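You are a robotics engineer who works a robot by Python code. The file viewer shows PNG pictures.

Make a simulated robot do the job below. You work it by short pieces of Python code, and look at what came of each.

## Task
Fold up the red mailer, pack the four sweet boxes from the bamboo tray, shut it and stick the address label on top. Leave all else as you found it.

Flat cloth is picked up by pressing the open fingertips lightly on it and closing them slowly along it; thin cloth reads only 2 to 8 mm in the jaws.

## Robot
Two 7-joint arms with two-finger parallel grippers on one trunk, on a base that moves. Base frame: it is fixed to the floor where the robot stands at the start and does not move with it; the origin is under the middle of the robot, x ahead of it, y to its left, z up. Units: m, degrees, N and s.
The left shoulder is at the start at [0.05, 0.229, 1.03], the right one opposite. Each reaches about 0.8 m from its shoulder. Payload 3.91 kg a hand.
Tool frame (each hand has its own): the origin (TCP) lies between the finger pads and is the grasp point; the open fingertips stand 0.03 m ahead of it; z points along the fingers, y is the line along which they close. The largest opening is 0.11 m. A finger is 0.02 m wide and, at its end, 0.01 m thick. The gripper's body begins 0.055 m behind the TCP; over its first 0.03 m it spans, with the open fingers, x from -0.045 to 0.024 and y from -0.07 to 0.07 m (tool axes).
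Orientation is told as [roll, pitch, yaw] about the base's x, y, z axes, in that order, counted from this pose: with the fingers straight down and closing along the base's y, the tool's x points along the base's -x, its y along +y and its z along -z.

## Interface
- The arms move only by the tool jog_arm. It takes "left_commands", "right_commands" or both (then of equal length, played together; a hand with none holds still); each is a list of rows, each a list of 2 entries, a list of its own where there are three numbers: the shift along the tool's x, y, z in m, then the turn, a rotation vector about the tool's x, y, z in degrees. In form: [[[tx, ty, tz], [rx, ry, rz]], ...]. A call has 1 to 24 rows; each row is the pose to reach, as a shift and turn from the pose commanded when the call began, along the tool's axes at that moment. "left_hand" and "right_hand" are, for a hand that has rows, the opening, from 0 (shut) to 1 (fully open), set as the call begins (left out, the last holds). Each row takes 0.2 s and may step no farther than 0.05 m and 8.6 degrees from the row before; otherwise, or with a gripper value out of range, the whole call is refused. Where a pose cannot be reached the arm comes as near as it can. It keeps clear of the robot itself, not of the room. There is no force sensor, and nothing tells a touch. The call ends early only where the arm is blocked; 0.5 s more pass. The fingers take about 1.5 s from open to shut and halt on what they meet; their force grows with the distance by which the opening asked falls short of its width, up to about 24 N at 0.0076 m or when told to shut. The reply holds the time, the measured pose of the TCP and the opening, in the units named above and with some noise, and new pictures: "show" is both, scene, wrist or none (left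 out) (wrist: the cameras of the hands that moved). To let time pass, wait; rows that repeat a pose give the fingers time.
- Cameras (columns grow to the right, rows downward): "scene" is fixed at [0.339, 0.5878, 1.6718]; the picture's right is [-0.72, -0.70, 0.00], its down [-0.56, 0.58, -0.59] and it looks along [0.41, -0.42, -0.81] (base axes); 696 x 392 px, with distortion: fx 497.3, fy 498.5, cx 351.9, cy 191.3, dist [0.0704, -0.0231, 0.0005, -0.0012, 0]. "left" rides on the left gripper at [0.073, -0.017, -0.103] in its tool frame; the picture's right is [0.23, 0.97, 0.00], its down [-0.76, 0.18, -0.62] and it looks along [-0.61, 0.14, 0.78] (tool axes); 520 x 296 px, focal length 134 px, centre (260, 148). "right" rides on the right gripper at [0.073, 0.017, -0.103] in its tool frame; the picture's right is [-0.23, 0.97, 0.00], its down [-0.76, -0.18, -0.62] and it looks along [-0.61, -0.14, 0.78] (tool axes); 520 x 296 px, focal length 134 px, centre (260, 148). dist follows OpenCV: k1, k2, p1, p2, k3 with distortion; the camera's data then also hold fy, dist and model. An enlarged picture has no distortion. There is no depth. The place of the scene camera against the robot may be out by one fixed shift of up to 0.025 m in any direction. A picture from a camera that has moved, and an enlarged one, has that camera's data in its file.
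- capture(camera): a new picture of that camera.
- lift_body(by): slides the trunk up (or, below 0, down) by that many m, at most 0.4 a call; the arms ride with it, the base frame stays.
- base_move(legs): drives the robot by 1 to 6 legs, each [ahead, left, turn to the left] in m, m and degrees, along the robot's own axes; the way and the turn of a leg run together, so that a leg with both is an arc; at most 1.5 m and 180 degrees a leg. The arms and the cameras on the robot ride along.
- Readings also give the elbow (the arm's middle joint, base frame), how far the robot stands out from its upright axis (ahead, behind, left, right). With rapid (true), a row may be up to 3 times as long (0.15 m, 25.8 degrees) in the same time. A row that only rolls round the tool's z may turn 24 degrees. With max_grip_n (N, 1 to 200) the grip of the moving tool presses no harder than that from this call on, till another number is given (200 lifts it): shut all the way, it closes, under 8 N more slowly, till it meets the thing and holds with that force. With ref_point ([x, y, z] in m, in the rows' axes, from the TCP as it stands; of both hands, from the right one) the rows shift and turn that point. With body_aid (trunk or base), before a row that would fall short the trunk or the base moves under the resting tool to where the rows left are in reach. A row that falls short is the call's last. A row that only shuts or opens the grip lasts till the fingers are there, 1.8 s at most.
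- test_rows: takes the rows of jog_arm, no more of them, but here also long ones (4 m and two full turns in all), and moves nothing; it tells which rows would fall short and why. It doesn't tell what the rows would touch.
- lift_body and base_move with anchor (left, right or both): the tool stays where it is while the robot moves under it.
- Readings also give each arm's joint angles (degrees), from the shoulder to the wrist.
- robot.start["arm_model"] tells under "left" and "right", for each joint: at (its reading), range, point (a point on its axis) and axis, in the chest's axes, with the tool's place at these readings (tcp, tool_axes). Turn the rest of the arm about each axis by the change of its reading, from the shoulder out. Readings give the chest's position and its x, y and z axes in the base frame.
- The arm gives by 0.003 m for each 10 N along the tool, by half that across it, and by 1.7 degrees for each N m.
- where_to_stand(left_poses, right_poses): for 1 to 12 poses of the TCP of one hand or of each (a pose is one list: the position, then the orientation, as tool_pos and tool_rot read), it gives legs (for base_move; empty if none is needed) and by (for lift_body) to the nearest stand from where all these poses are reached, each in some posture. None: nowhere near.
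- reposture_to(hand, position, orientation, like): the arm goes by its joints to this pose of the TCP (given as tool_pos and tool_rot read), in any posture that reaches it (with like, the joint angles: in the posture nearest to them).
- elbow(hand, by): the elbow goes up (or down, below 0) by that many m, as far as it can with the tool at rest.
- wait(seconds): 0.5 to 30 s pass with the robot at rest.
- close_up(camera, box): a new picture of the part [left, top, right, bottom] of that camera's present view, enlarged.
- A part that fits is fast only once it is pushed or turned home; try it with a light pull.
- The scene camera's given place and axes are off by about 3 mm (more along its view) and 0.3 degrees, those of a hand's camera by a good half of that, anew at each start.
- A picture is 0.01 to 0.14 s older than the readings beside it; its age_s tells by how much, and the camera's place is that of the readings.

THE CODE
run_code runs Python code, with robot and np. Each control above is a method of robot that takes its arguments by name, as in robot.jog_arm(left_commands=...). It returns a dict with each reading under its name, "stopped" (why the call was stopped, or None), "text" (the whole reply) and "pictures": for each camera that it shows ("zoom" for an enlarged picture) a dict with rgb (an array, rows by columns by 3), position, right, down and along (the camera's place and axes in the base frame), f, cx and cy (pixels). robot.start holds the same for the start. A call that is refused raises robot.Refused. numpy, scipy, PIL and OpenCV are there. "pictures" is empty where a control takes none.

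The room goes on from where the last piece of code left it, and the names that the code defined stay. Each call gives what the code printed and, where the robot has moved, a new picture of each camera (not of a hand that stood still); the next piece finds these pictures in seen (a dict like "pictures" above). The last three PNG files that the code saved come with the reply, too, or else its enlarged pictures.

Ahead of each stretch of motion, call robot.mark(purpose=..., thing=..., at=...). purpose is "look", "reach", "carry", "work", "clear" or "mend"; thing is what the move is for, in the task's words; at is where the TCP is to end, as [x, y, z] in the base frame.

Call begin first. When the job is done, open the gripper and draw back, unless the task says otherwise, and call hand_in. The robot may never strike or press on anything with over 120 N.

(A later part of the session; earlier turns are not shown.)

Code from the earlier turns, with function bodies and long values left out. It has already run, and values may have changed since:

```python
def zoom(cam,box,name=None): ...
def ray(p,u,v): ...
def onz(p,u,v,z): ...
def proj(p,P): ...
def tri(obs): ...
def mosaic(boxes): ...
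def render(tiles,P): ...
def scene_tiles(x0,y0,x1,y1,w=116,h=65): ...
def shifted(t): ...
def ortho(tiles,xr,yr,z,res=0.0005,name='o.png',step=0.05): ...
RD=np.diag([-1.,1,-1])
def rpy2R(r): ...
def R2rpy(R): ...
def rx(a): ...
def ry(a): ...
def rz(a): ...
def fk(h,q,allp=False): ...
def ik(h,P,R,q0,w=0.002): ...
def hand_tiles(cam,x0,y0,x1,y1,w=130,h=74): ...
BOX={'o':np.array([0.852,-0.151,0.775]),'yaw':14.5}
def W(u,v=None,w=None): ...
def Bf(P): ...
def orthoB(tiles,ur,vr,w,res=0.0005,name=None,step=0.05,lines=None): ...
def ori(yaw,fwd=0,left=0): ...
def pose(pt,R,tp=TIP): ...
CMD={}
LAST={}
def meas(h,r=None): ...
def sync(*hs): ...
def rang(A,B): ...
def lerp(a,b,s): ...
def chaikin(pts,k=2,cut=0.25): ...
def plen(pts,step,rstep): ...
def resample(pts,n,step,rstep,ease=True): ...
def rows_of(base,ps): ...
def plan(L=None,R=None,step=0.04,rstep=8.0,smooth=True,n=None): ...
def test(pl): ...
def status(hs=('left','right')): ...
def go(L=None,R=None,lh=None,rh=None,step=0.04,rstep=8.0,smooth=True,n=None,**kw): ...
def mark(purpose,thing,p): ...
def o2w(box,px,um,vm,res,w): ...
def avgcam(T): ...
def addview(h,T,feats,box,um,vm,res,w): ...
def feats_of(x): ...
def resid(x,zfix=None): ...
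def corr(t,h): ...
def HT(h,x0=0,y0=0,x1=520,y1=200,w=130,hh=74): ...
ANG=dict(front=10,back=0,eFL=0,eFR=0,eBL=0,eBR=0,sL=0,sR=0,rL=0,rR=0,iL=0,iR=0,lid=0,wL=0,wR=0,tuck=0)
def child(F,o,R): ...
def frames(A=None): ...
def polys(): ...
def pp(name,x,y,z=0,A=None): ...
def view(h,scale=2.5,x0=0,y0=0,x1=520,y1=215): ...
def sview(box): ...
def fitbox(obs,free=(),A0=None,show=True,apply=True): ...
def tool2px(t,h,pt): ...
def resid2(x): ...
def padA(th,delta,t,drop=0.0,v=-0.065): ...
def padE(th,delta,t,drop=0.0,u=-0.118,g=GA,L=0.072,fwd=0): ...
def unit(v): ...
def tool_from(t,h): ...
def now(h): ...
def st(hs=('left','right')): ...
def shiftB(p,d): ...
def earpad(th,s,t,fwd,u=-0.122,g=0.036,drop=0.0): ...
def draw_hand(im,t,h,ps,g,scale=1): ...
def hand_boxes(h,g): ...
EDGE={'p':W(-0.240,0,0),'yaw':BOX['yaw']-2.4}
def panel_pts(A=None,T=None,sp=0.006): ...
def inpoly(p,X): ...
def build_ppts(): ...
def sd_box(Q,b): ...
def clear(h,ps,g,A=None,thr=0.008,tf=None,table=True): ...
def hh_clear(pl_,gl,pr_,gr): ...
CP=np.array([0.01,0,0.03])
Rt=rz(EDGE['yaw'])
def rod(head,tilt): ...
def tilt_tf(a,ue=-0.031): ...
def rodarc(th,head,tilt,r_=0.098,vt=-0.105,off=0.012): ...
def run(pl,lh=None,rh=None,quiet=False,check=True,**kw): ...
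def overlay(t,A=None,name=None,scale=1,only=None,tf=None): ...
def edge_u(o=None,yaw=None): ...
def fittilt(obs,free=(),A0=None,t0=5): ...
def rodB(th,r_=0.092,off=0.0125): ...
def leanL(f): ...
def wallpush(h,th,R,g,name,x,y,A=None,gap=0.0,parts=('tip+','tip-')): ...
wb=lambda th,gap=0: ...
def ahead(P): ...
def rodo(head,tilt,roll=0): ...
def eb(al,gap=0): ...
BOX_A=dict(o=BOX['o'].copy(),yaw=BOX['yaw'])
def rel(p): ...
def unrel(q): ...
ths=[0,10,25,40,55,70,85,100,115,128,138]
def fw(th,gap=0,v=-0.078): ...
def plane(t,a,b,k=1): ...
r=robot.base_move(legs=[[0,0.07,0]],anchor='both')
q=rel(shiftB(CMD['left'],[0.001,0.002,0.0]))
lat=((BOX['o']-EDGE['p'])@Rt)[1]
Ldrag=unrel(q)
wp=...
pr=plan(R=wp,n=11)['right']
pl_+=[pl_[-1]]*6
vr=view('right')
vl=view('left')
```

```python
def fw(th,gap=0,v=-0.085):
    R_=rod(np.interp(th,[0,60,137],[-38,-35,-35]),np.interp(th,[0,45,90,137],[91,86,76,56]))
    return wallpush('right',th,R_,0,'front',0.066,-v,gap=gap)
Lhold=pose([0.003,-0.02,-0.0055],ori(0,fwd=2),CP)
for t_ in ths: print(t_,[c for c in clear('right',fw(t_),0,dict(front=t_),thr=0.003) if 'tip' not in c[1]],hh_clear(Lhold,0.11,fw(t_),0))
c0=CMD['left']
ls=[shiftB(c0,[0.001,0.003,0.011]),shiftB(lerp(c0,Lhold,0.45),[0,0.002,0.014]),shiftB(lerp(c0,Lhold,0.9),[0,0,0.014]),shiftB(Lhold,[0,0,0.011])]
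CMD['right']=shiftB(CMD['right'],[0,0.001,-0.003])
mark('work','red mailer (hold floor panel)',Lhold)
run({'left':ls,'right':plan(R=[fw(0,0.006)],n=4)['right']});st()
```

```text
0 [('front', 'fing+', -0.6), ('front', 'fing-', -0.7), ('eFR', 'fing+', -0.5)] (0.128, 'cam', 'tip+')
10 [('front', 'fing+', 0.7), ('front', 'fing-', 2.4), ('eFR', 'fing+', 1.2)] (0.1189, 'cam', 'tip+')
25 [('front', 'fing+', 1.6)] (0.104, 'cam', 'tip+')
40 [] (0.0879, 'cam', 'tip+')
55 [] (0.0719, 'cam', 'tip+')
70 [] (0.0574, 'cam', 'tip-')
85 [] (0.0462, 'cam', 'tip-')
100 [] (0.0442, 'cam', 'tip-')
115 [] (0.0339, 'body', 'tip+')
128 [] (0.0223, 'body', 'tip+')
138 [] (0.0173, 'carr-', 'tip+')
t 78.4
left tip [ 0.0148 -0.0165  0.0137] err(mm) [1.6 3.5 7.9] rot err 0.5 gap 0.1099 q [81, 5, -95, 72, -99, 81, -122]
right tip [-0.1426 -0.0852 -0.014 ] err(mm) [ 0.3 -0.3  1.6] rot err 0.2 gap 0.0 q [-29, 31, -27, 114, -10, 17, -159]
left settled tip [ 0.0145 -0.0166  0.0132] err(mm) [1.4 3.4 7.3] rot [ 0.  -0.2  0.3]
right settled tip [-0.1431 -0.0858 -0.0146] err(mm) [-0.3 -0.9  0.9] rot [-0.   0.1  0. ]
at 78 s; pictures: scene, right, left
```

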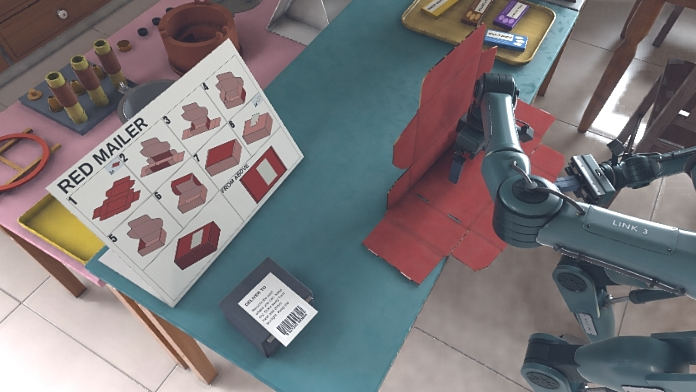

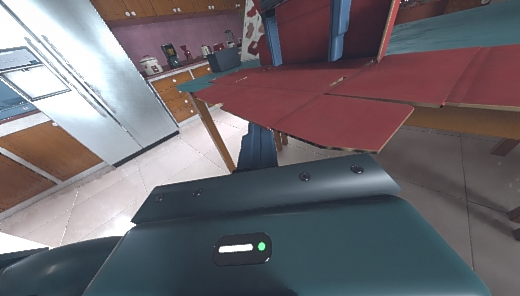

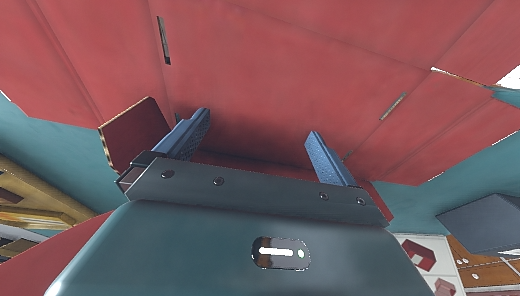

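```python
CMD['left']=lerp(now('left'),meas('left'),0.5)
Lhold=pose([0.003,-0.02,-0.0045],ori(0,fwd=2),CP)
ps=[fw(0,0.004),fw(0,0.002),fw(0,0.0)]+[fw(t_) for t_ in (5,13,23,34,45,53,56)]
ls=[shiftB(Lhold,[0,0,0.009]),shiftB(Lhold,[0,0,0.003])]+[Lhold]*(len(ps)-2)
mark('work','red mailer (front wall)',ps[-1])
run({'left':ls,'right':ps});st()
vr=view('right');vl=view('left')
overlay(vr,dict(front=55),name='o2.png');overlay(vl,dict(front=55),name='o1.png')
```

```text
t 80.9
left tip [ 0.0145 -0.0225  0.0025] err(mm) [ 1.8 -2.5  6.7] rot err 0.6 gap 0.1098 q [80, 4, -95, 70, -98, 80, -123]
right tip [-0.1266 -0.0859  0.0496] err(mm) [-1.3 -0.9  1.5] rot err 0.6 gap 0.0 q [-20, 46, -31, 131, -15, -5, -141]
left settled tip [ 0.0131 -0.0222  0.0021] err(mm) [ 0.4 -2.2  6.3] rot [-0.   0.6 -0.1]
right settled tip [-0.1267 -0.0858  0.0489] err(mm) [-1.5 -0.8  0.6] rot [-0.2  0.4 -0.1]
at 81 s; pictures: scene, right, left, o2.png, o1.png
```

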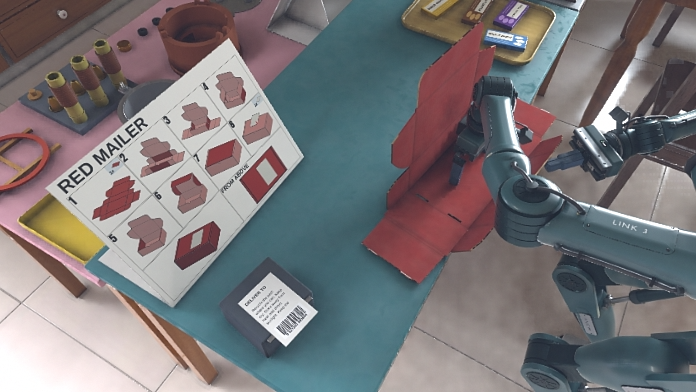

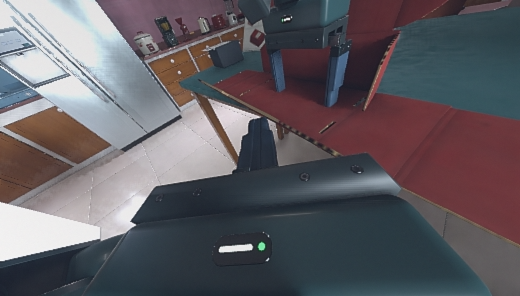

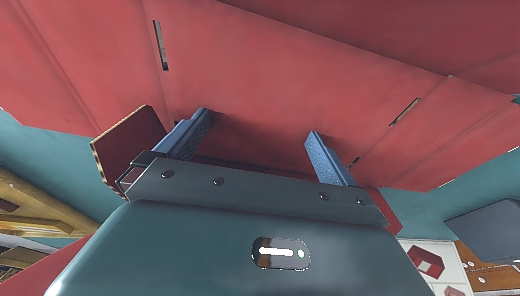

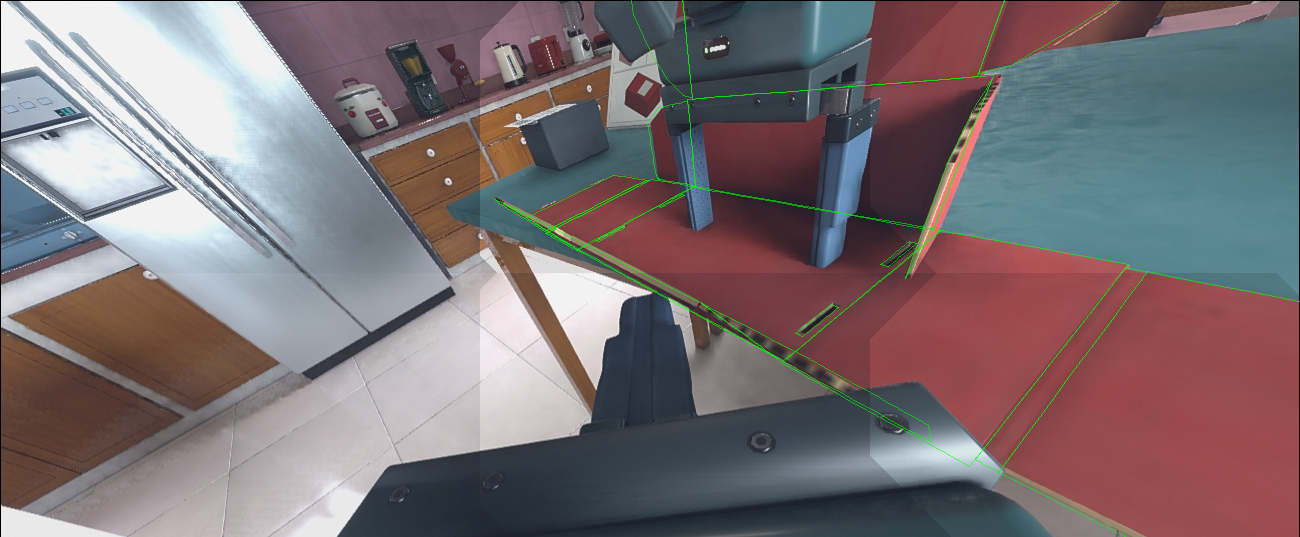

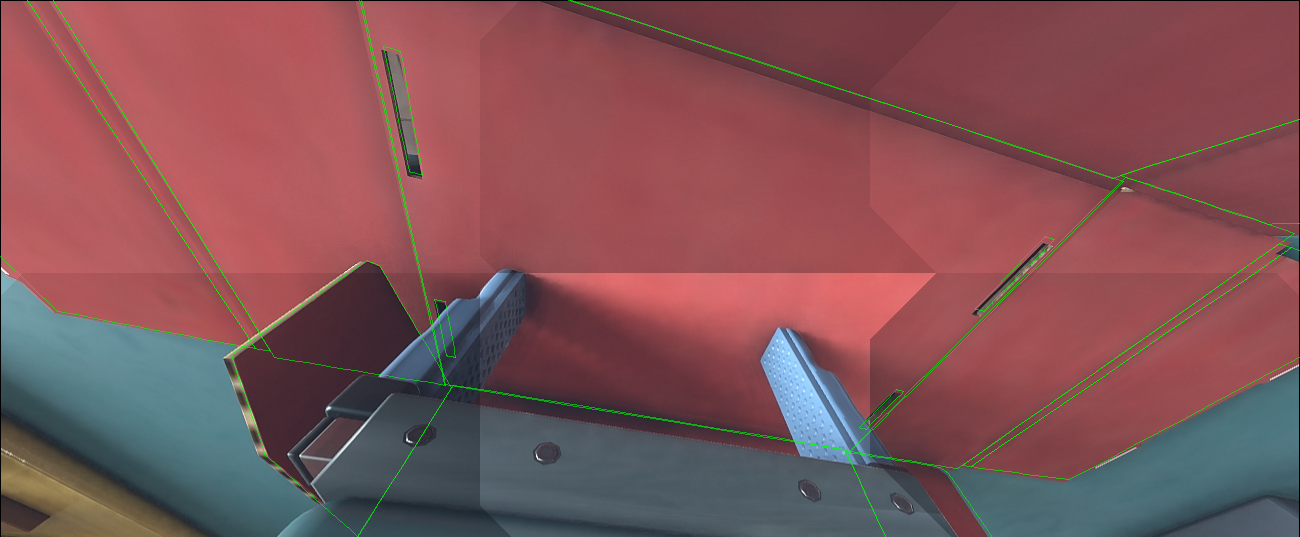

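```python
ps=[fw(t_) for t_ in (63,75,88,101,113,124,132,137,139)]
mark('work','red mailer (front wall)',ps[-1])
run({'left':[Lhold]*len(ps),'right':ps});st()
vr=view('right');vl=view('left')
overlay(vr,dict(front=138),name='o2.png');overlay(vl,dict(front=138),name='o1.png')
```

```text
t 83.2
left tip [ 0.0151 -0.0212  0.0025] err(mm) [ 2.2 -1.2  6.7] rot err 0.3 gap 0.1099 q [80, 4, -95, 70, -99, 80, -123]
right tip [-0.0359 -0.0837  0.0576] err(mm) [-1.8  1.2  4.8] rot err 0.5 gap 0.0 q [36, 57, -62, 129, 32, -39, -149]
left settled tip [ 0.0143 -0.0223  0.0002] err(mm) [ 1.5 -2.3  4.4] rot [ 0.   0.4 -0.1]
right settled tip [-0.0364 -0.0851  0.0568] err(mm) [-2.4 -0.2  4. ] rot [0.3 0.3 0.2]
at 83 s; pictures: scene, right, o2.png, o1.png
```

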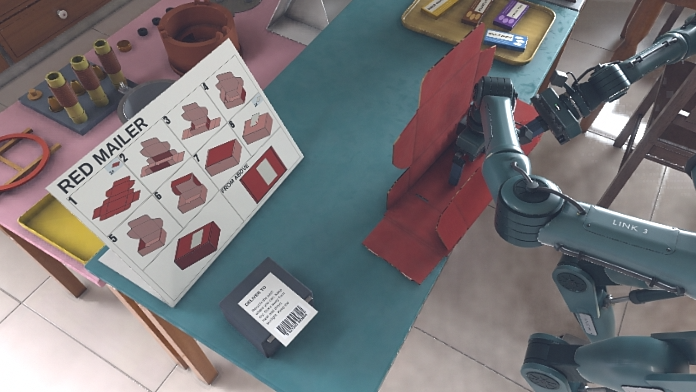

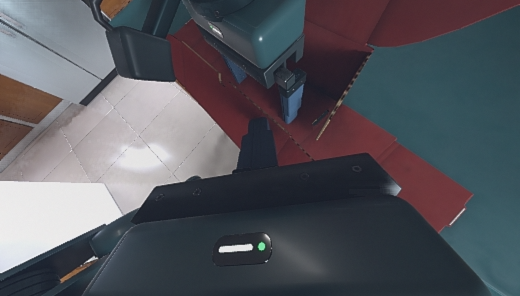

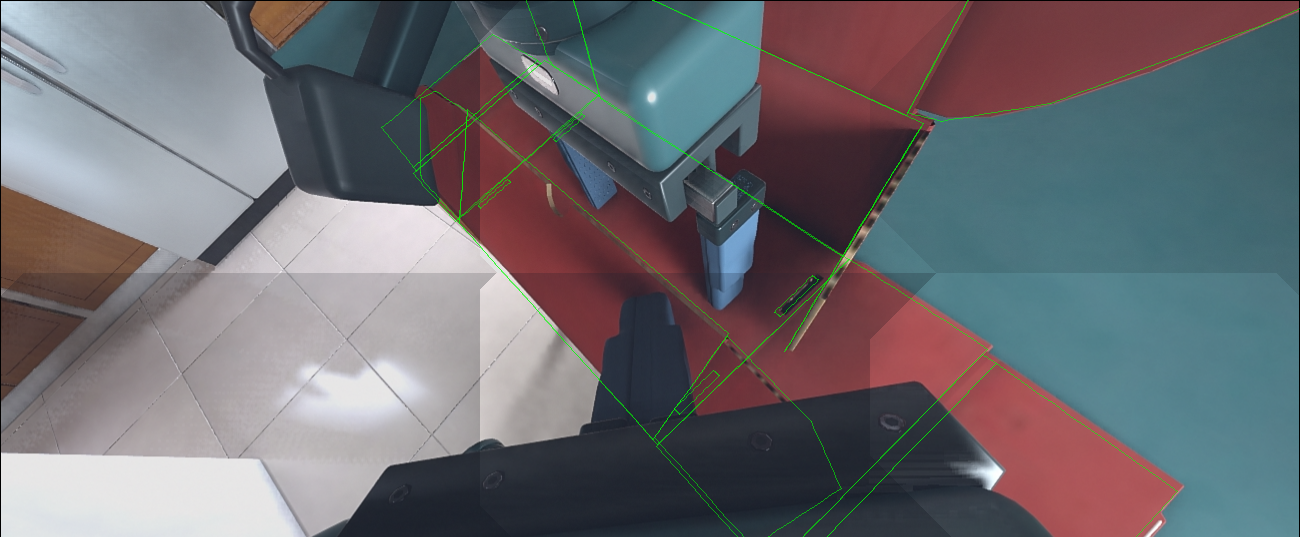

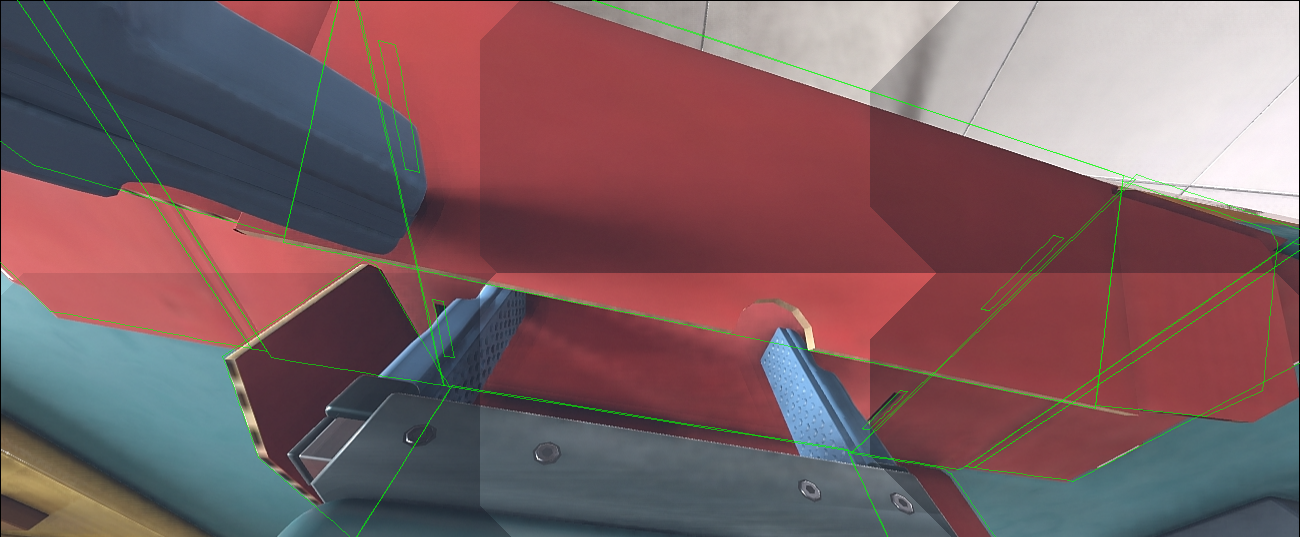

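```python
def ef(al,gap=0,A=None):
    R_=rod(np.interp(al,[0,45,90,135],[-45,-25,-5,8]),66)
    return wallpush('right',al,R_,0,'eFR',np.interp(al,[0,90,135],[0.058,0.056,0.051]),-0.026,A=A or dict(front=88),gap=gap)
for a in (0,20,45,70,90,110,125,134): print(a,[c for c in clear('right',ef(a),0,dict(front=88,eFR=a),thr=0.005) if 'tip' not in c[1]],hh_clear(Lhold,0.11,ef(a),0))
print(hh_clear(Lhold,0.11,fw(145),0))
ps=[fw(t_) for t_ in (143,145,145,140,128,114,100,88,78)]
sv=CMD['right'];CMD['right']=ps[-1]
ps+=plan(R=[shiftB(lerp(ps[-1],ef(0,0.008),0.5),[-0.008,0,0]),ef(0,0.008)],n=5)['right'];CMD['right']=sv
for p in ps[8:]: print(clear('right',p,0,dict(front=88),thr=0.004),end='')
mark('work','red mailer (front wall)',ps[-1])
run({'left':[Lhold]*len(ps),'right':ps});st()
vr=view('right');vl=view('left')
overlay(vr,dict(front=88),name='o2.png');overlay(vl,dict(front=88),name='o1.png')
```

```text
0 [] (0.1135, 'carr-', 'tip+')
20 [] (0.0992, 'carr-', 'tip+')
45 [] (0.0769, 'carr-', 'tip+')
70 [] (0.0515, 'carr-', 'tip+')
90 [] (0.0312, 'fing-', 'tip+')
110 [] (0.0187, 'fing-', 'tip+')
125 [] (0.0187, 'carr-', 'fing+')
134 [] (0.0178, 'carr-', 'fing+')
(0.0121, 'carr-', 'tip+')
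[][][][][][]t 87.2
left tip [ 0.0151 -0.0212  0.0025] err(mm) [ 2.3 -1.3  6.7] rot err 0.4 gap 0.1099 q [80, 4, -95, 70, -99, 80, -123]
right tip [-0.0951 -0.1747  0.0294] err(mm) [ 1.9 -0.8  2.6] rot err 0.3 gap 0.0 q [-22, 64, -25, 137, -11, -21, -126]
left settled tip [ 0.0143 -0.0223  0.0002] err(mm) [ 1.6 -2.3  4.4] rot [ 0.   0.4 -0.1]
right settled tip [-0.0967 -0.1722  0.0291] err(mm) [0.3 1.8 2.3] rot [0.1 0.1 0.1]
at 87 s; pictures: scene, right, o2.png, o1.png
```

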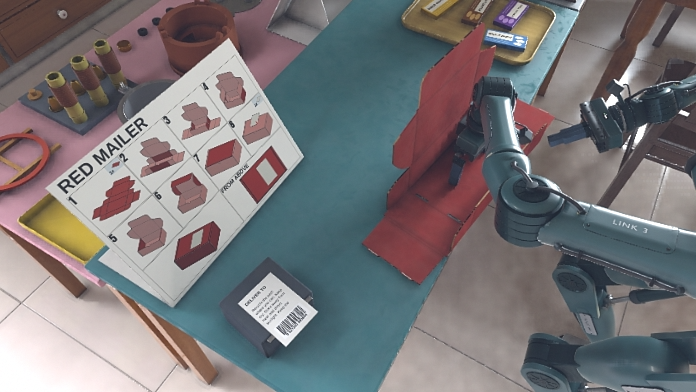

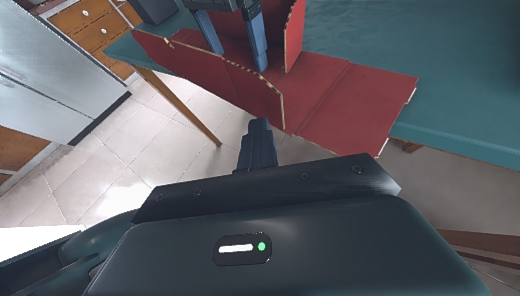

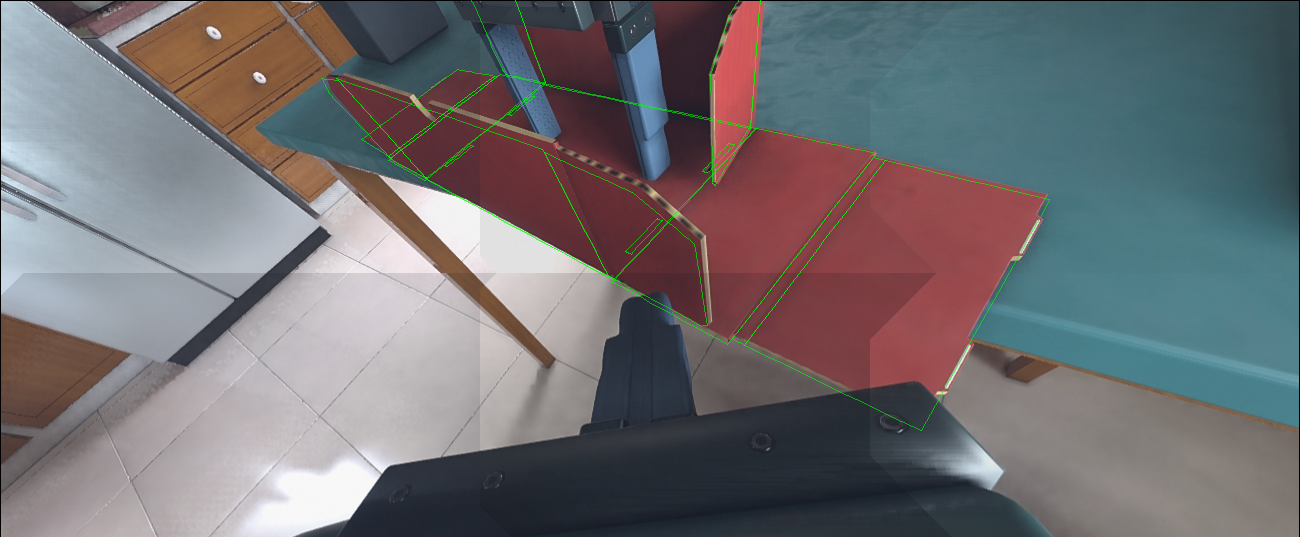

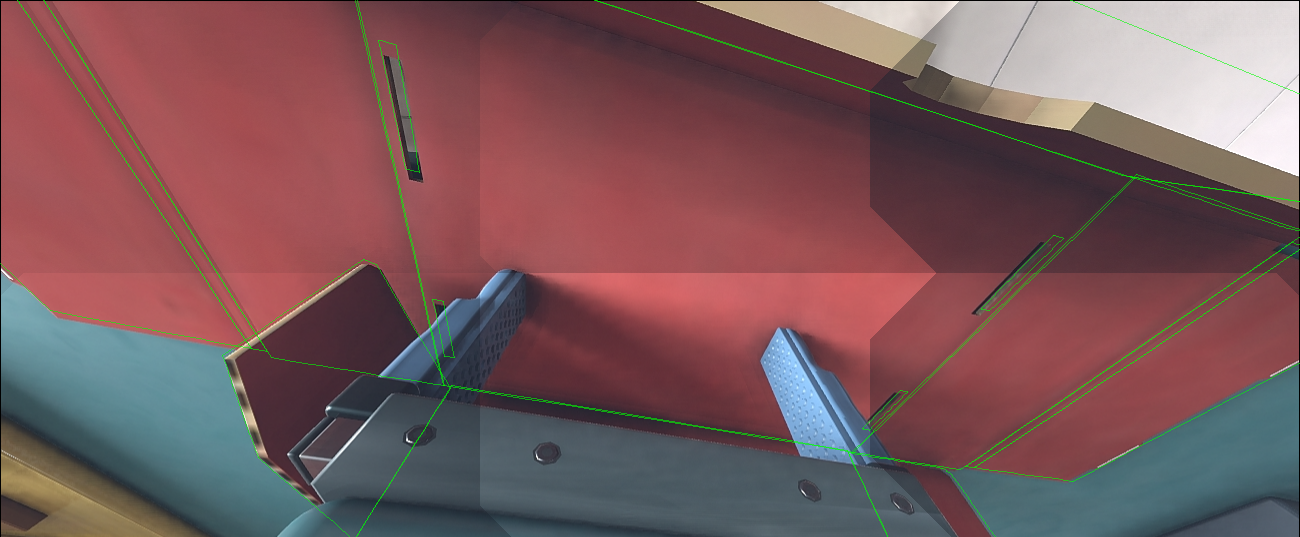

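```python
s_=fitbox([(vl,(403,118),'base',(-0.0403,-0.1138)),(vl,(1010,279),'base',(-0.0403,0.1138)),(vl,(882,408),'base',(0.0403,0.1138)),(vr,(1047,196),'iR',(0.077,0.071)),(vr,(556,146),'front',(0.0782,0.116,0)),(vr,(703,238),'eFR',(0.072,-0.06,0)),(vl,(1083,116),'front',(0.0782,-0.011,0)),(vl,(230,357),'eBR',(0.072,0.06,0)),(vr,(712,74),'eBR',(0.072,0.06,0))],free=('front','eFR','eBR'),A0=dict(front=92))
ef_=lambda al,gap=0: ef(al,gap,dict(front=np.interp(al,[0,40],[ANG['front'],91])))
ps=[ef_(a) for a in (2,13,26,40,54,66,72)]
mark('work','red mailer (front right ear)',ps[-1])
run({'left':[Lhold]*len(ps),'right':ps});st()
vr=view('right');vl=view('left')
overlay(vr,dict(front=91,eFR=70),name='o2.png');overlay(vl,dict(front=91,eFR=70),name='o1.png')
```

```text
shift(mm, box axes) [ 0.6 -0.5  0. ] dyaw 0.18 {'front': np.float64(92.1), 'eFR': np.float64(-1.4), 'eBR': np.float64(77.1)} res [0.8 2.2 2.5 2.3 2.  0.1 1.1 0.8 0.4]
t 89.3
left tip [ 0.0144 -0.0208  0.0025] err(mm) [ 2.3 -1.3  6.7] rot err 0.4 gap 0.1099 q [80, 4, -95, 70, -99, 80, -123]
right tip [-0.0229 -0.1389  0.0285] err(mm) [1.8 0.2 2. ] rot err 0.3 gap 0.0 q [76, 66, -113, 108, 2, 18, -120]
left settled tip [ 0.0136 -0.0219  0.0002] err(mm) [ 1.6 -2.3  4.4] rot [ 0.   0.4 -0.1]
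right settled tip [-0.0237 -0.1396  0.03  ] err(mm) [ 0.9 -0.5  3.5] rot [-0.3 -0.   0.1]
at 89 s; pictures: scene, right, o2.png, o1.png
```

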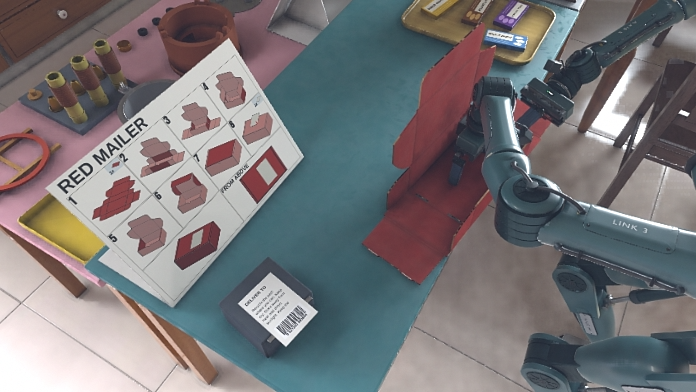

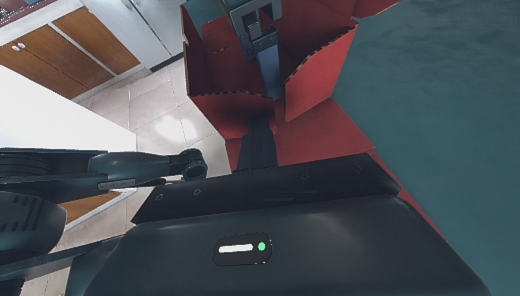

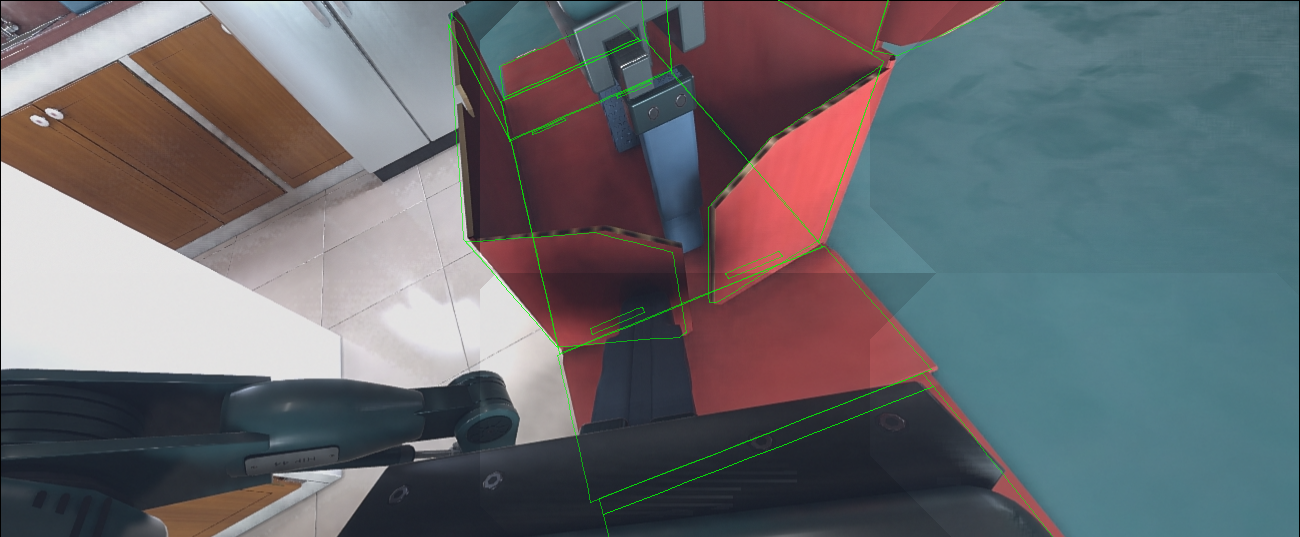

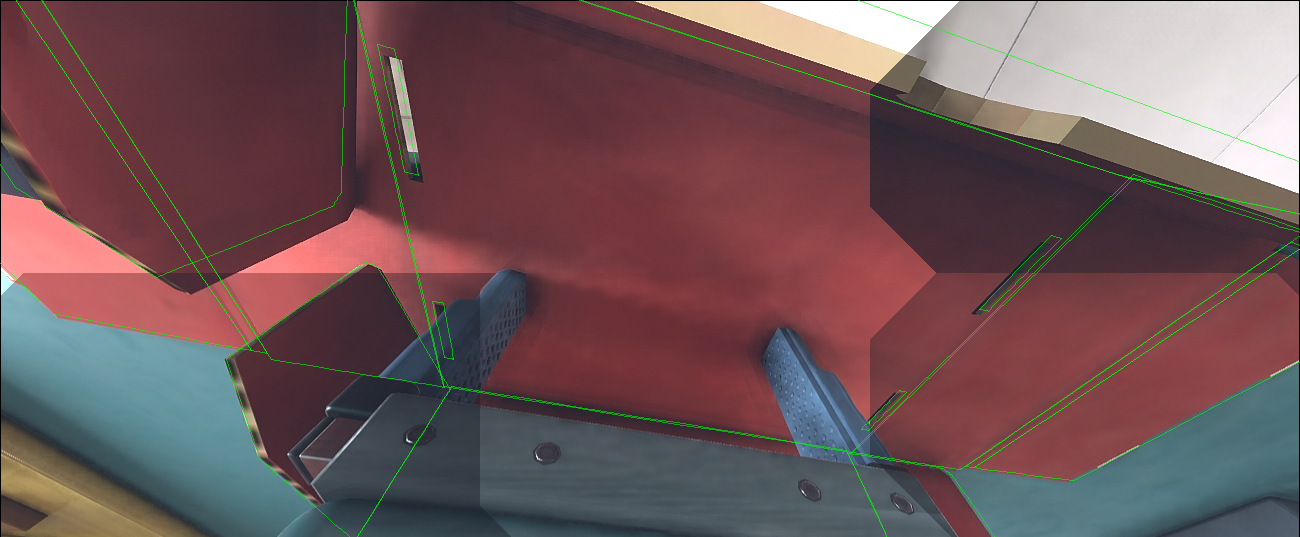

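```python
ps=[shiftB(ef_(a),[0,0,dz]) for a,dz in ((77,0.002),(84,0.004),(92,0.005),(99,0.005),(103,0.005))]
mark('work','red mailer (front right ear)',ps[-1])
run({'left':[Lhold]*len(ps),'right':ps});st()
vr=view('right');vl=view('left')
overlay(vr,dict(front=91,eFR=103),name='o2.png');overlay(vl,dict(front=91,eFR=103),name='o1.png')
```

```text
t 90.5
left tip [ 0.0144 -0.0208  0.0025] err(mm) [ 2.3 -1.3  6.7] rot err 0.4 gap 0.1099 q [80, 4, -95, 70, -99, 80, -123]
right tip [-0.0195 -0.1131  0.0339] err(mm) [ 2.1 -2.1  2.4] rot err 0.2 gap 0.0 q [81, 58, -117, 100, -3, 30, -115]
left settled tip [ 0.0136 -0.0219  0.0002] err(mm) [ 1.6 -2.3  4.4] rot [ 0.   0.5 -0.1]
right settled tip [-0.0216 -0.1116  0.0341] err(mm) [-0.1 -0.6  2.6] rot [ 0.   0.3 -0.1]
at 91 s; pictures: scene, right, o2.png, o1.png
```

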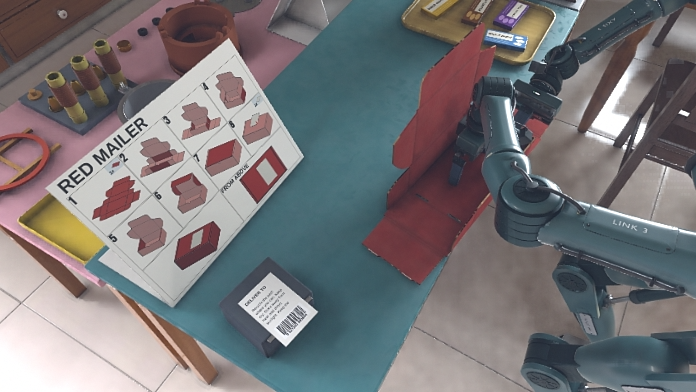

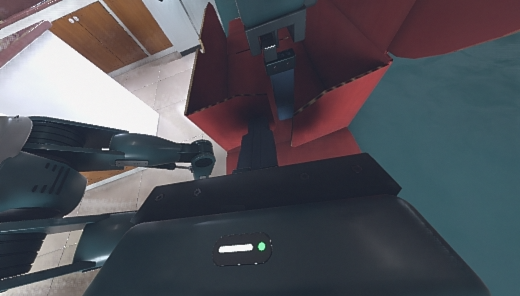

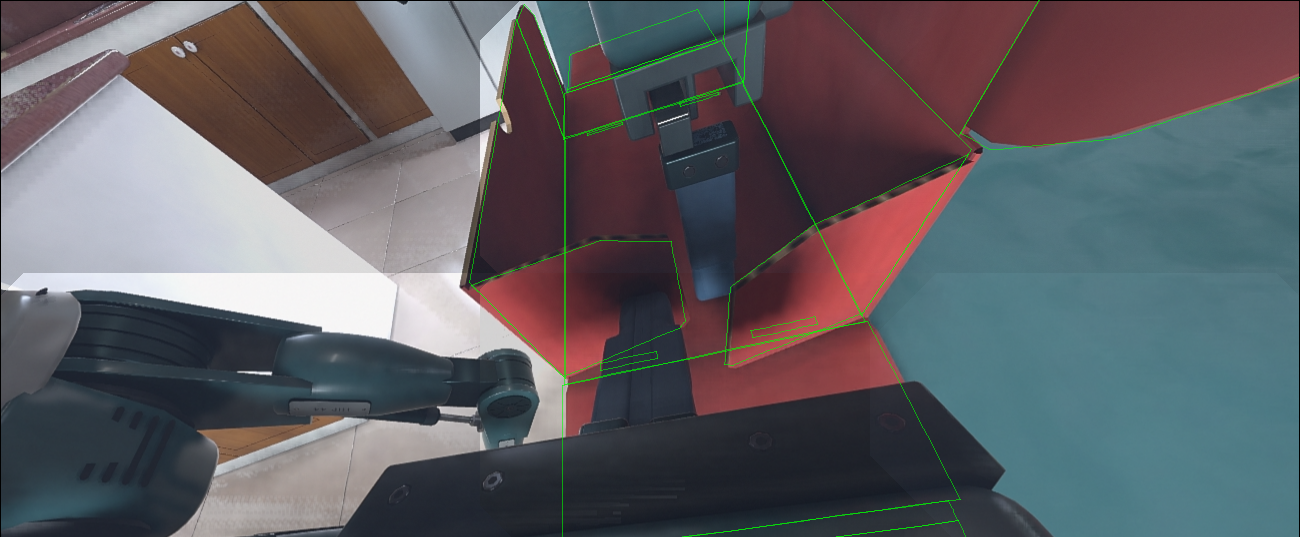

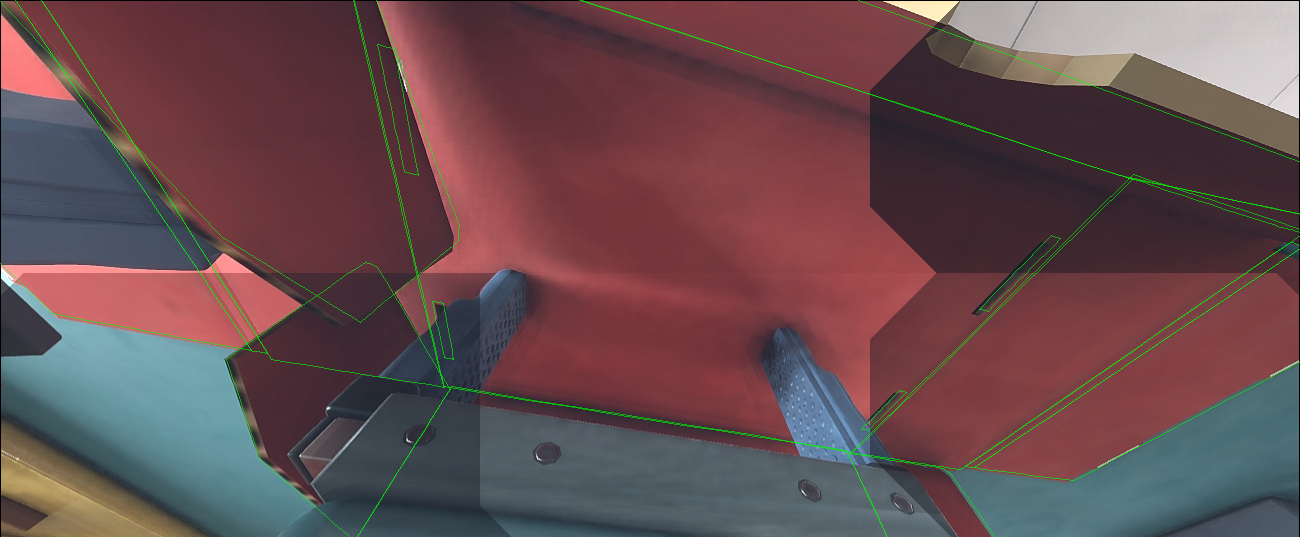

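```python
ps=[shiftB(ef_(a),[0,0,0.005]) for a in (110,120,128,133,135,135,129,116,102,88)]+[shiftB(ef_(80),[-0.012,-0.012,0.008]),shiftB(ef_(70),[-0.035,-0.025,0.010])]
mark('work','red mailer (front right ear)',ps[5])
run({'left':[Lhold]*len(ps),'right':ps});st()
vr=view('right');vl=view('left')
overlay(vr,dict(front=91,eFR=85),name='o2.png');overlay(vl,dict(front=91,eFR=85),name='o1.png')
```

```text
t 93.4
left tip [ 0.0145 -0.0208  0.0025] err(mm) [ 2.3 -1.3  6.7] rot err 0.3 gap 0.1099 q [80, 4, -95, 70, -99, 80, -123]
right tip [-0.0592 -0.1672  0.0374] err(mm) [ 1.  -1.1  0.9] rot err 0.4 gap 0.0 q [76, 75, -115, 116, -1, 17, -121]
left settled tip [ 0.0137 -0.0219  0.0002] err(mm) [ 1.6 -2.4  4.4] rot [-0.   0.4 -0.1]
right settled tip [-0.0583 -0.1666  0.0364] err(mm) [ 2.  -0.6 -0.1] rot [-0.2 -0.1 -0.2]
at 93 s; pictures: scene, right, o2.png, o1.png
```

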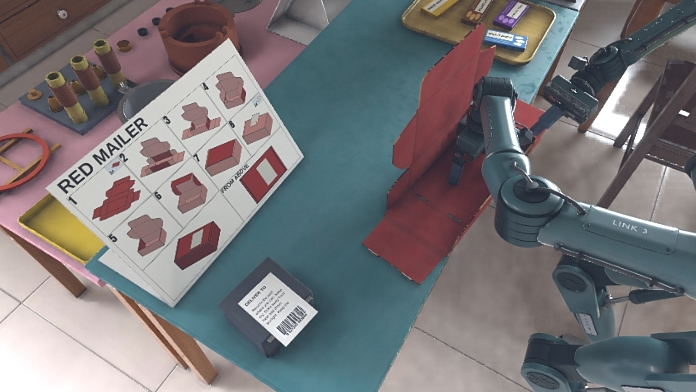

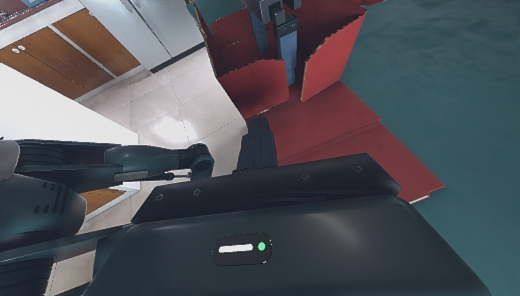

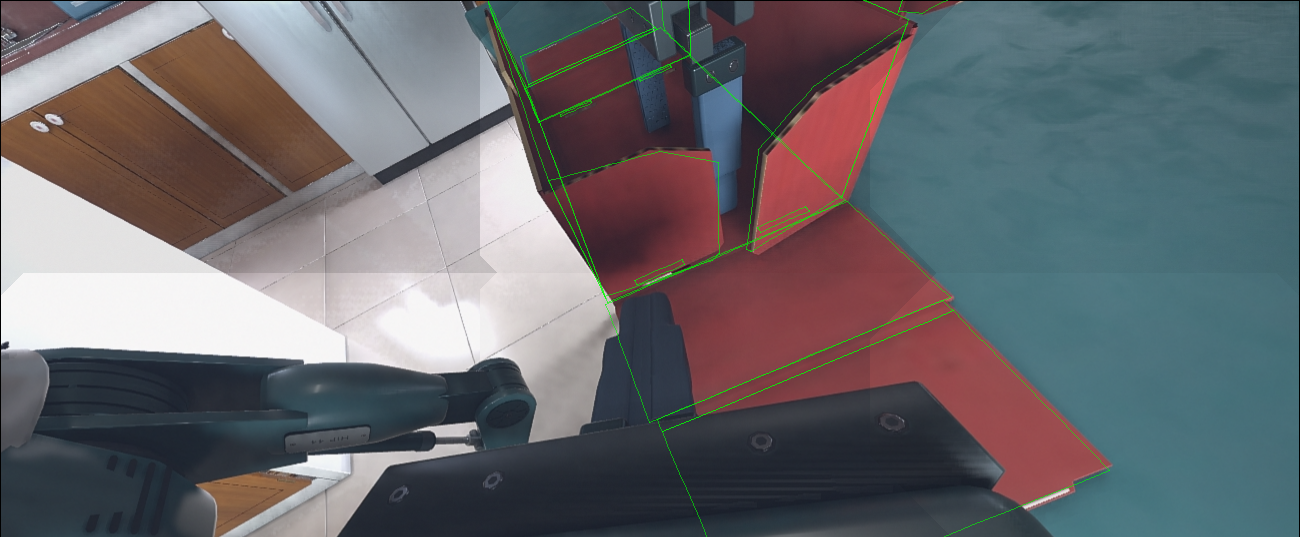

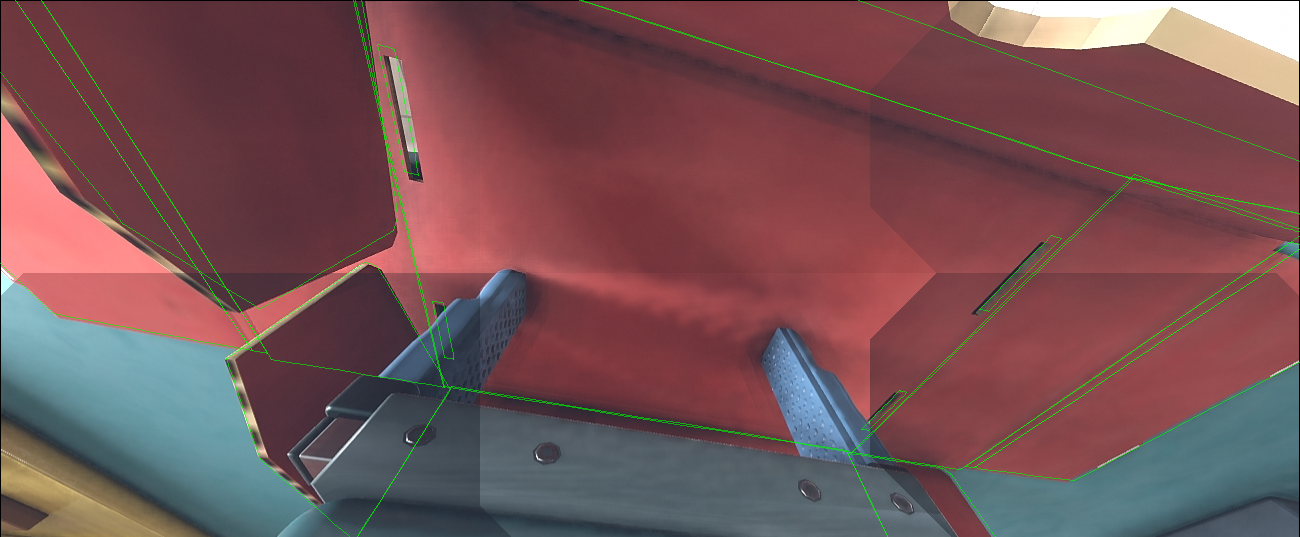

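```python
s_=fitbox([(vl,(403,118),'base',(-0.0403,-0.1138)),(vl,(1010,279),'base',(-0.0403,0.1138)),(vl,(882,408),'base',(0.0403,0.1138)),(vr,(1110,466),'iR',(0.077,0.071)),(vr,(543,188),'front',(0.0782,0.116,0)),(vr,(709,151),'eFR',(0.072,-0.06,0)),(vl,(1158,26),'front',(0.0782,-0.011,0)),(vl,(239,312),'eFR',(0.072,-0.06,0)),(vl,(230,357),'eBR',(0.072,0.06,0)),(vr,(764,154),'eBR',(0.072,0.06,0)),(vr,(914,24),'back',(0.0782,-0.116,0))],free=('front','eFR','eBR','back'),A0=dict(front=88,eFR=85))
GS=0.075
def sideR(sg,head,tilt,lean):
    "sg=-1: right hand at the right side; +1: left hand at the left side (mirror image)"
    R=rx(lean)@rz(head)@rx(tilt)@rz(-90)@RD
    if sg>0: R=np.diag([1,-1,1.])@R@np.diag([1,-1,1.])
    return rz(BOX['yaw'])@R
def sideA(sg,th,ph):
    s_='R' if sg<0 else 'L'; return {'s'+s_:th,'r'+s_:ph/2,'i'+s_:ph/2}
def sidepose(sg,th,ph,h,u,head,tilt,lean,g=GS,gap=0):
    s_='R' if sg<0 else 'L';A=sideA(sg,th,ph)
    return wallpush('right' if sg<0 else 'left',ph/2,sideR(sg,head,tilt,lean),g,'i'+s_,h,-sg*u,A=A,gap=gap,parts=('tip-' if sg<0 else 'tip+',))
ST=[(0,0,0.040,-0.048,-72,91,0),(4,6,0.040,-0.048,-72,91,0),(12,14,0.041,-0.048,-73,89,3),(24,26,0.043,-0.047,-75,84,8),(38,36,0.046,-0.046,-78,76,14),(52,42,0.048,-0.045,-81,67,20),(65,44,0.049,-0.043,-84,57,26),(77,45,0.050,-0.042,-87,47,31),(87,46,0.050,-0.04,-90,37,35),(91,54,0.050,-0.038,-90,28,39),(91,66,0.050,-0.037,-90,19,42),(91,78,0.049,-0.036,-90,11,44),(91,88,0.048,-0.035,-90,5,45)]
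Lh2=pose([-0.008,0.088,-0.0045],ori(0,fwd=2),CP)
PS=[sidepose(-1,*s_) for s_ in ST]
for s_,p in zip(ST,PS):
    print(s_[:2],'outer pad',Bf(p[0]+p[1]@np.array([0,GS/2,0.03])),[c for c in clear('right',p,GS,sideA(-1,*s_[:2]),thr=0.005) if c[:2]!=('iR','tip-')],hh_clear(Lh2,0.11,p,GS)[0])
print(clear('left',shiftB(Lh2,[0,0,0.0065]),0.11,thr=0.015))
wp=[pose([-0.10,-0.215,0.03],sideR(-1,-35,76,0)),shiftB(PS[0],[-0.05,0.005,0.005]),shiftB(PS[0],[-0.045,0,-0.012]),shiftB(PS[0],[0,0,-0.008])]
pl=plan(R=wp)
for p in pl['right']: print(clear('right',p,GS,thr=0.005),end='')
print(robot.test_rows(right_commands=rows_of(CMD['right'],pl['right'][::2]+PS),left_commands=rows_of(CMD['left'],[Lh2]*(len(pl['right'][::2])+len(PS))))['text'])
```

```text
shift(mm, box axes) [ 0.6 -0.9  0. ] dyaw 0.24 {'front': np.float64(87.0), 'eFR': np.float64(87.1), 'eBR': np.float64(76.4), 'back': np.float64(87.6)} res [2.  1.6 2.4 2.3 2.2 0.4 0.4 0.5 1.2 0.9 2.1]
(0, 0) outer pad [-0.0233 -0.3234 -0.0095] [('iR', 'fing-', -0.7)] 0.264
(4, 6) outer pad [-0.0233 -0.3246  0.0034] [('iR', 'fing-', -0.2)] 0.264
(12, 14) outer pad [-0.0246 -0.3237  0.0236] [('iR', 'fing-', -0.3)] 0.26
(24, 26) outer pad [-0.0263 -0.3112  0.0537] [('iR', 'fing-', -0.5)] 0.245
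(38, 36) outer pad [-0.0294 -0.2823  0.0801] [('iR', 'fing-', -1.2)] 0.2163
(52, 42) outer pad [-0.0325 -0.2511  0.0929] [('iR', 'fing-', 1.4)] 0.1892
(65, 44) outer pad [-0.0346 -0.2194  0.096 ] [('iR', 'fing-', 4.1)] 0.1607
(77, 45) outer pad [-0.0378 -0.1871  0.093 ] [] 0.1325
(87, 46) outer pad [-0.04   -0.1591  0.0844] [] 0.1079
(91, 54) outer pad [-0.038  -0.1401  0.0713] [] 0.0921
(91, 66) outer pad [-0.037  -0.1304  0.0589] [] 0.0856
(91, 78) outer pad [-0.036  -0.1247  0.0462] [('eFR', 'tip+', 4.8), ('sR', 'tip+', 3.7)] 0.0822
(91, 88) outer pad [-0.035  -0.1225  0.0362] [('eFR', 'tip+', 3.2), ('sR', 'tip+', 1.7)] 0.0791
[('base', 'tip-', -0.5), ('sL', 'tip+', -0.5), ('table', 'tip+', 2.0), ('table', 'tip-', 2.0)]
[][][][][][('iR', 'tip+', 3.0)][('iR', 'tip+', 4.0)][][][][]right hand would fall short: row 12, 13, 14, 15, 16 (row 12: joint 4 at its end (1 is at the shoulder); short by 0.015 m and 4.0 degrees; another posture of the arm reaches the last pose; with body_aid the robot looks for a place from which the rows are in reach)
at 93 s; pictures: scene
```

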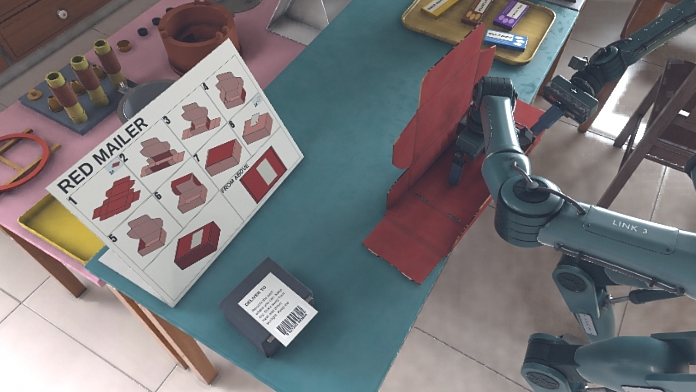

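```python
ST=[(0,0,0.040,-0.048,-72,91,0),(4,6,0.040,-0.048,-72,90,1),(12,14,0.041,-0.048,-72,87,6),(24,26,0.043,-0.047,-73,77,14),(38,36,0.046,-0.046,-75,64,23),(52,42,0.048,-0.045,-79,51,31),(65,44,0.049,-0.043,-83,39,36),(77,45,0.050,-0.042,-87,29,39),(87,46,0.050,-0.04,-90,20,41),(91,54,0.050,-0.038,-90,13,43),(91,66,0.050,-0.037,-90,8,44),(91,78,0.049,-0.036,-90,5,45),(91,88,0.048,-0.035,-90,4,45)]
PS=[sidepose(-1,*s_) for s_ in ST]
for s_,p in zip(ST,PS):
    print(s_[:2],'outer pad',Bf(p[0]+p[1]@np.array([0,GS/2,0.03])),[c for c in clear('right',p,GS,sideA(-1,*s_[:2]),thr=0.005) if c[:2]!=('iR','tip-')])
wp=[pose([-0.105,-0.215,0.03],sideR(-1,-35,76,0)),shiftB(PS[0],[-0.06,0.005,0.012]),shiftB(PS[0],[-0.055,0,-0.014]),shiftB(PS[0],[0,0,-0.008])]
pl=plan(R=wp)
for p in pl['right']: print(clear('right',p,GS,thr=0.005),end='')
print(robot.test_rows(right_commands=rows_of(CMD['right'],pl['right'][::2]+PS),left_commands=rows_of(CMD['left'],[Lh2]*(len(pl['right'][::2])+len(PS))))['text'])
```

```text
(0, 0) outer pad [-0.0233 -0.3234 -0.0095] [('iR', 'fing-', -0.7)]
(4, 6) outer pad [-0.0233 -0.3246  0.002 ] [('iR', 'fing-', -0.6)]
(12, 14) outer pad [-0.0233 -0.323   0.0196] [('iR', 'fing-', -0.7)]
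(24, 26) outer pad [-0.0236 -0.3086  0.0462] [('iR', 'fing-', -0.9)]
(38, 36) outer pad [-0.0253 -0.2766  0.0691] [('iR', 'fing-', 0.4)]
(52, 42) outer pad [-0.0297 -0.244   0.0795] [('iR', 'fing-', 4.7)]
(65, 44) outer pad [-0.0333 -0.2107  0.0837] []
(77, 45) outer pad [-0.0378 -0.1786  0.0825] []
(87, 46) outer pad [-0.04   -0.1518  0.0757] []
(91, 54) outer pad [-0.038  -0.1352  0.0653] []
(91, 66) outer pad [-0.037  -0.1279  0.0554] []
(91, 78) outer pad [-0.036  -0.1236  0.0444] [('eFR', 'tip+', 4.5), ('sR', 'tip+', 3.5)]
(91, 88) outer pad [-0.035  -0.1224  0.036 ] [('eFR', 'tip+', 3.3), ('sR', 'tip+', 1.8)]
[][][][][][][][][][][]every row is in reach
at 93 s; pictures: scene
```

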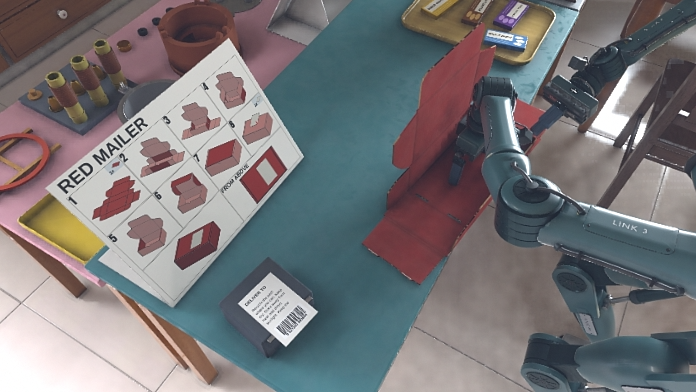

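```python
pr=pl['right'];c0=CMD['left']
ls=plan(L=[shiftB(c0,[0,0.002,0.018]),shiftB(Lh2,[0,-0.002,0.02]),shiftB(Lh2,[0,0,0.010])],n=len(pr)-3)['left']+[shiftB(Lh2,[0,0,0.005]),shiftB(Lh2,[0,0,0.001]),Lh2]
ls[0]=shiftB(c0,[0,0,0.010])
mark('reach','red mailer (right side wall)',pr[-1])
run({'left':ls,'right':pr},rh=GS);st()
vr=view('right');vl=view('left')
overlay(vr,name='o2.png');overlay(vl,name='o1.png')
```

```text
t 98.0
left tip [0.0045 0.088  0.0014] err(mm) [2.5 0.  5.6] rot err 0.0 gap 0.11 q [81, 22, -96, 82, -99, 79, -128]
right tip [-0.0306 -0.2895 -0.0144] err(mm) [ 4.3 -1.9  3.1] rot err 0.2 gap 0.0749 q [-32, 9, 11, 110, -42, 20, -126]
left settled tip [0.0045 0.0867 0.0009] err(mm) [ 2.6 -1.3  5.1] rot [ 0.   0.2 -0.1]
right settled tip [-0.0325 -0.2887 -0.0138] err(mm) [ 2.3 -1.   3.6] rot [ 0.  -0.1  0. ]
at 98 s; pictures: scene, right, left, o2.png, o1.png
```

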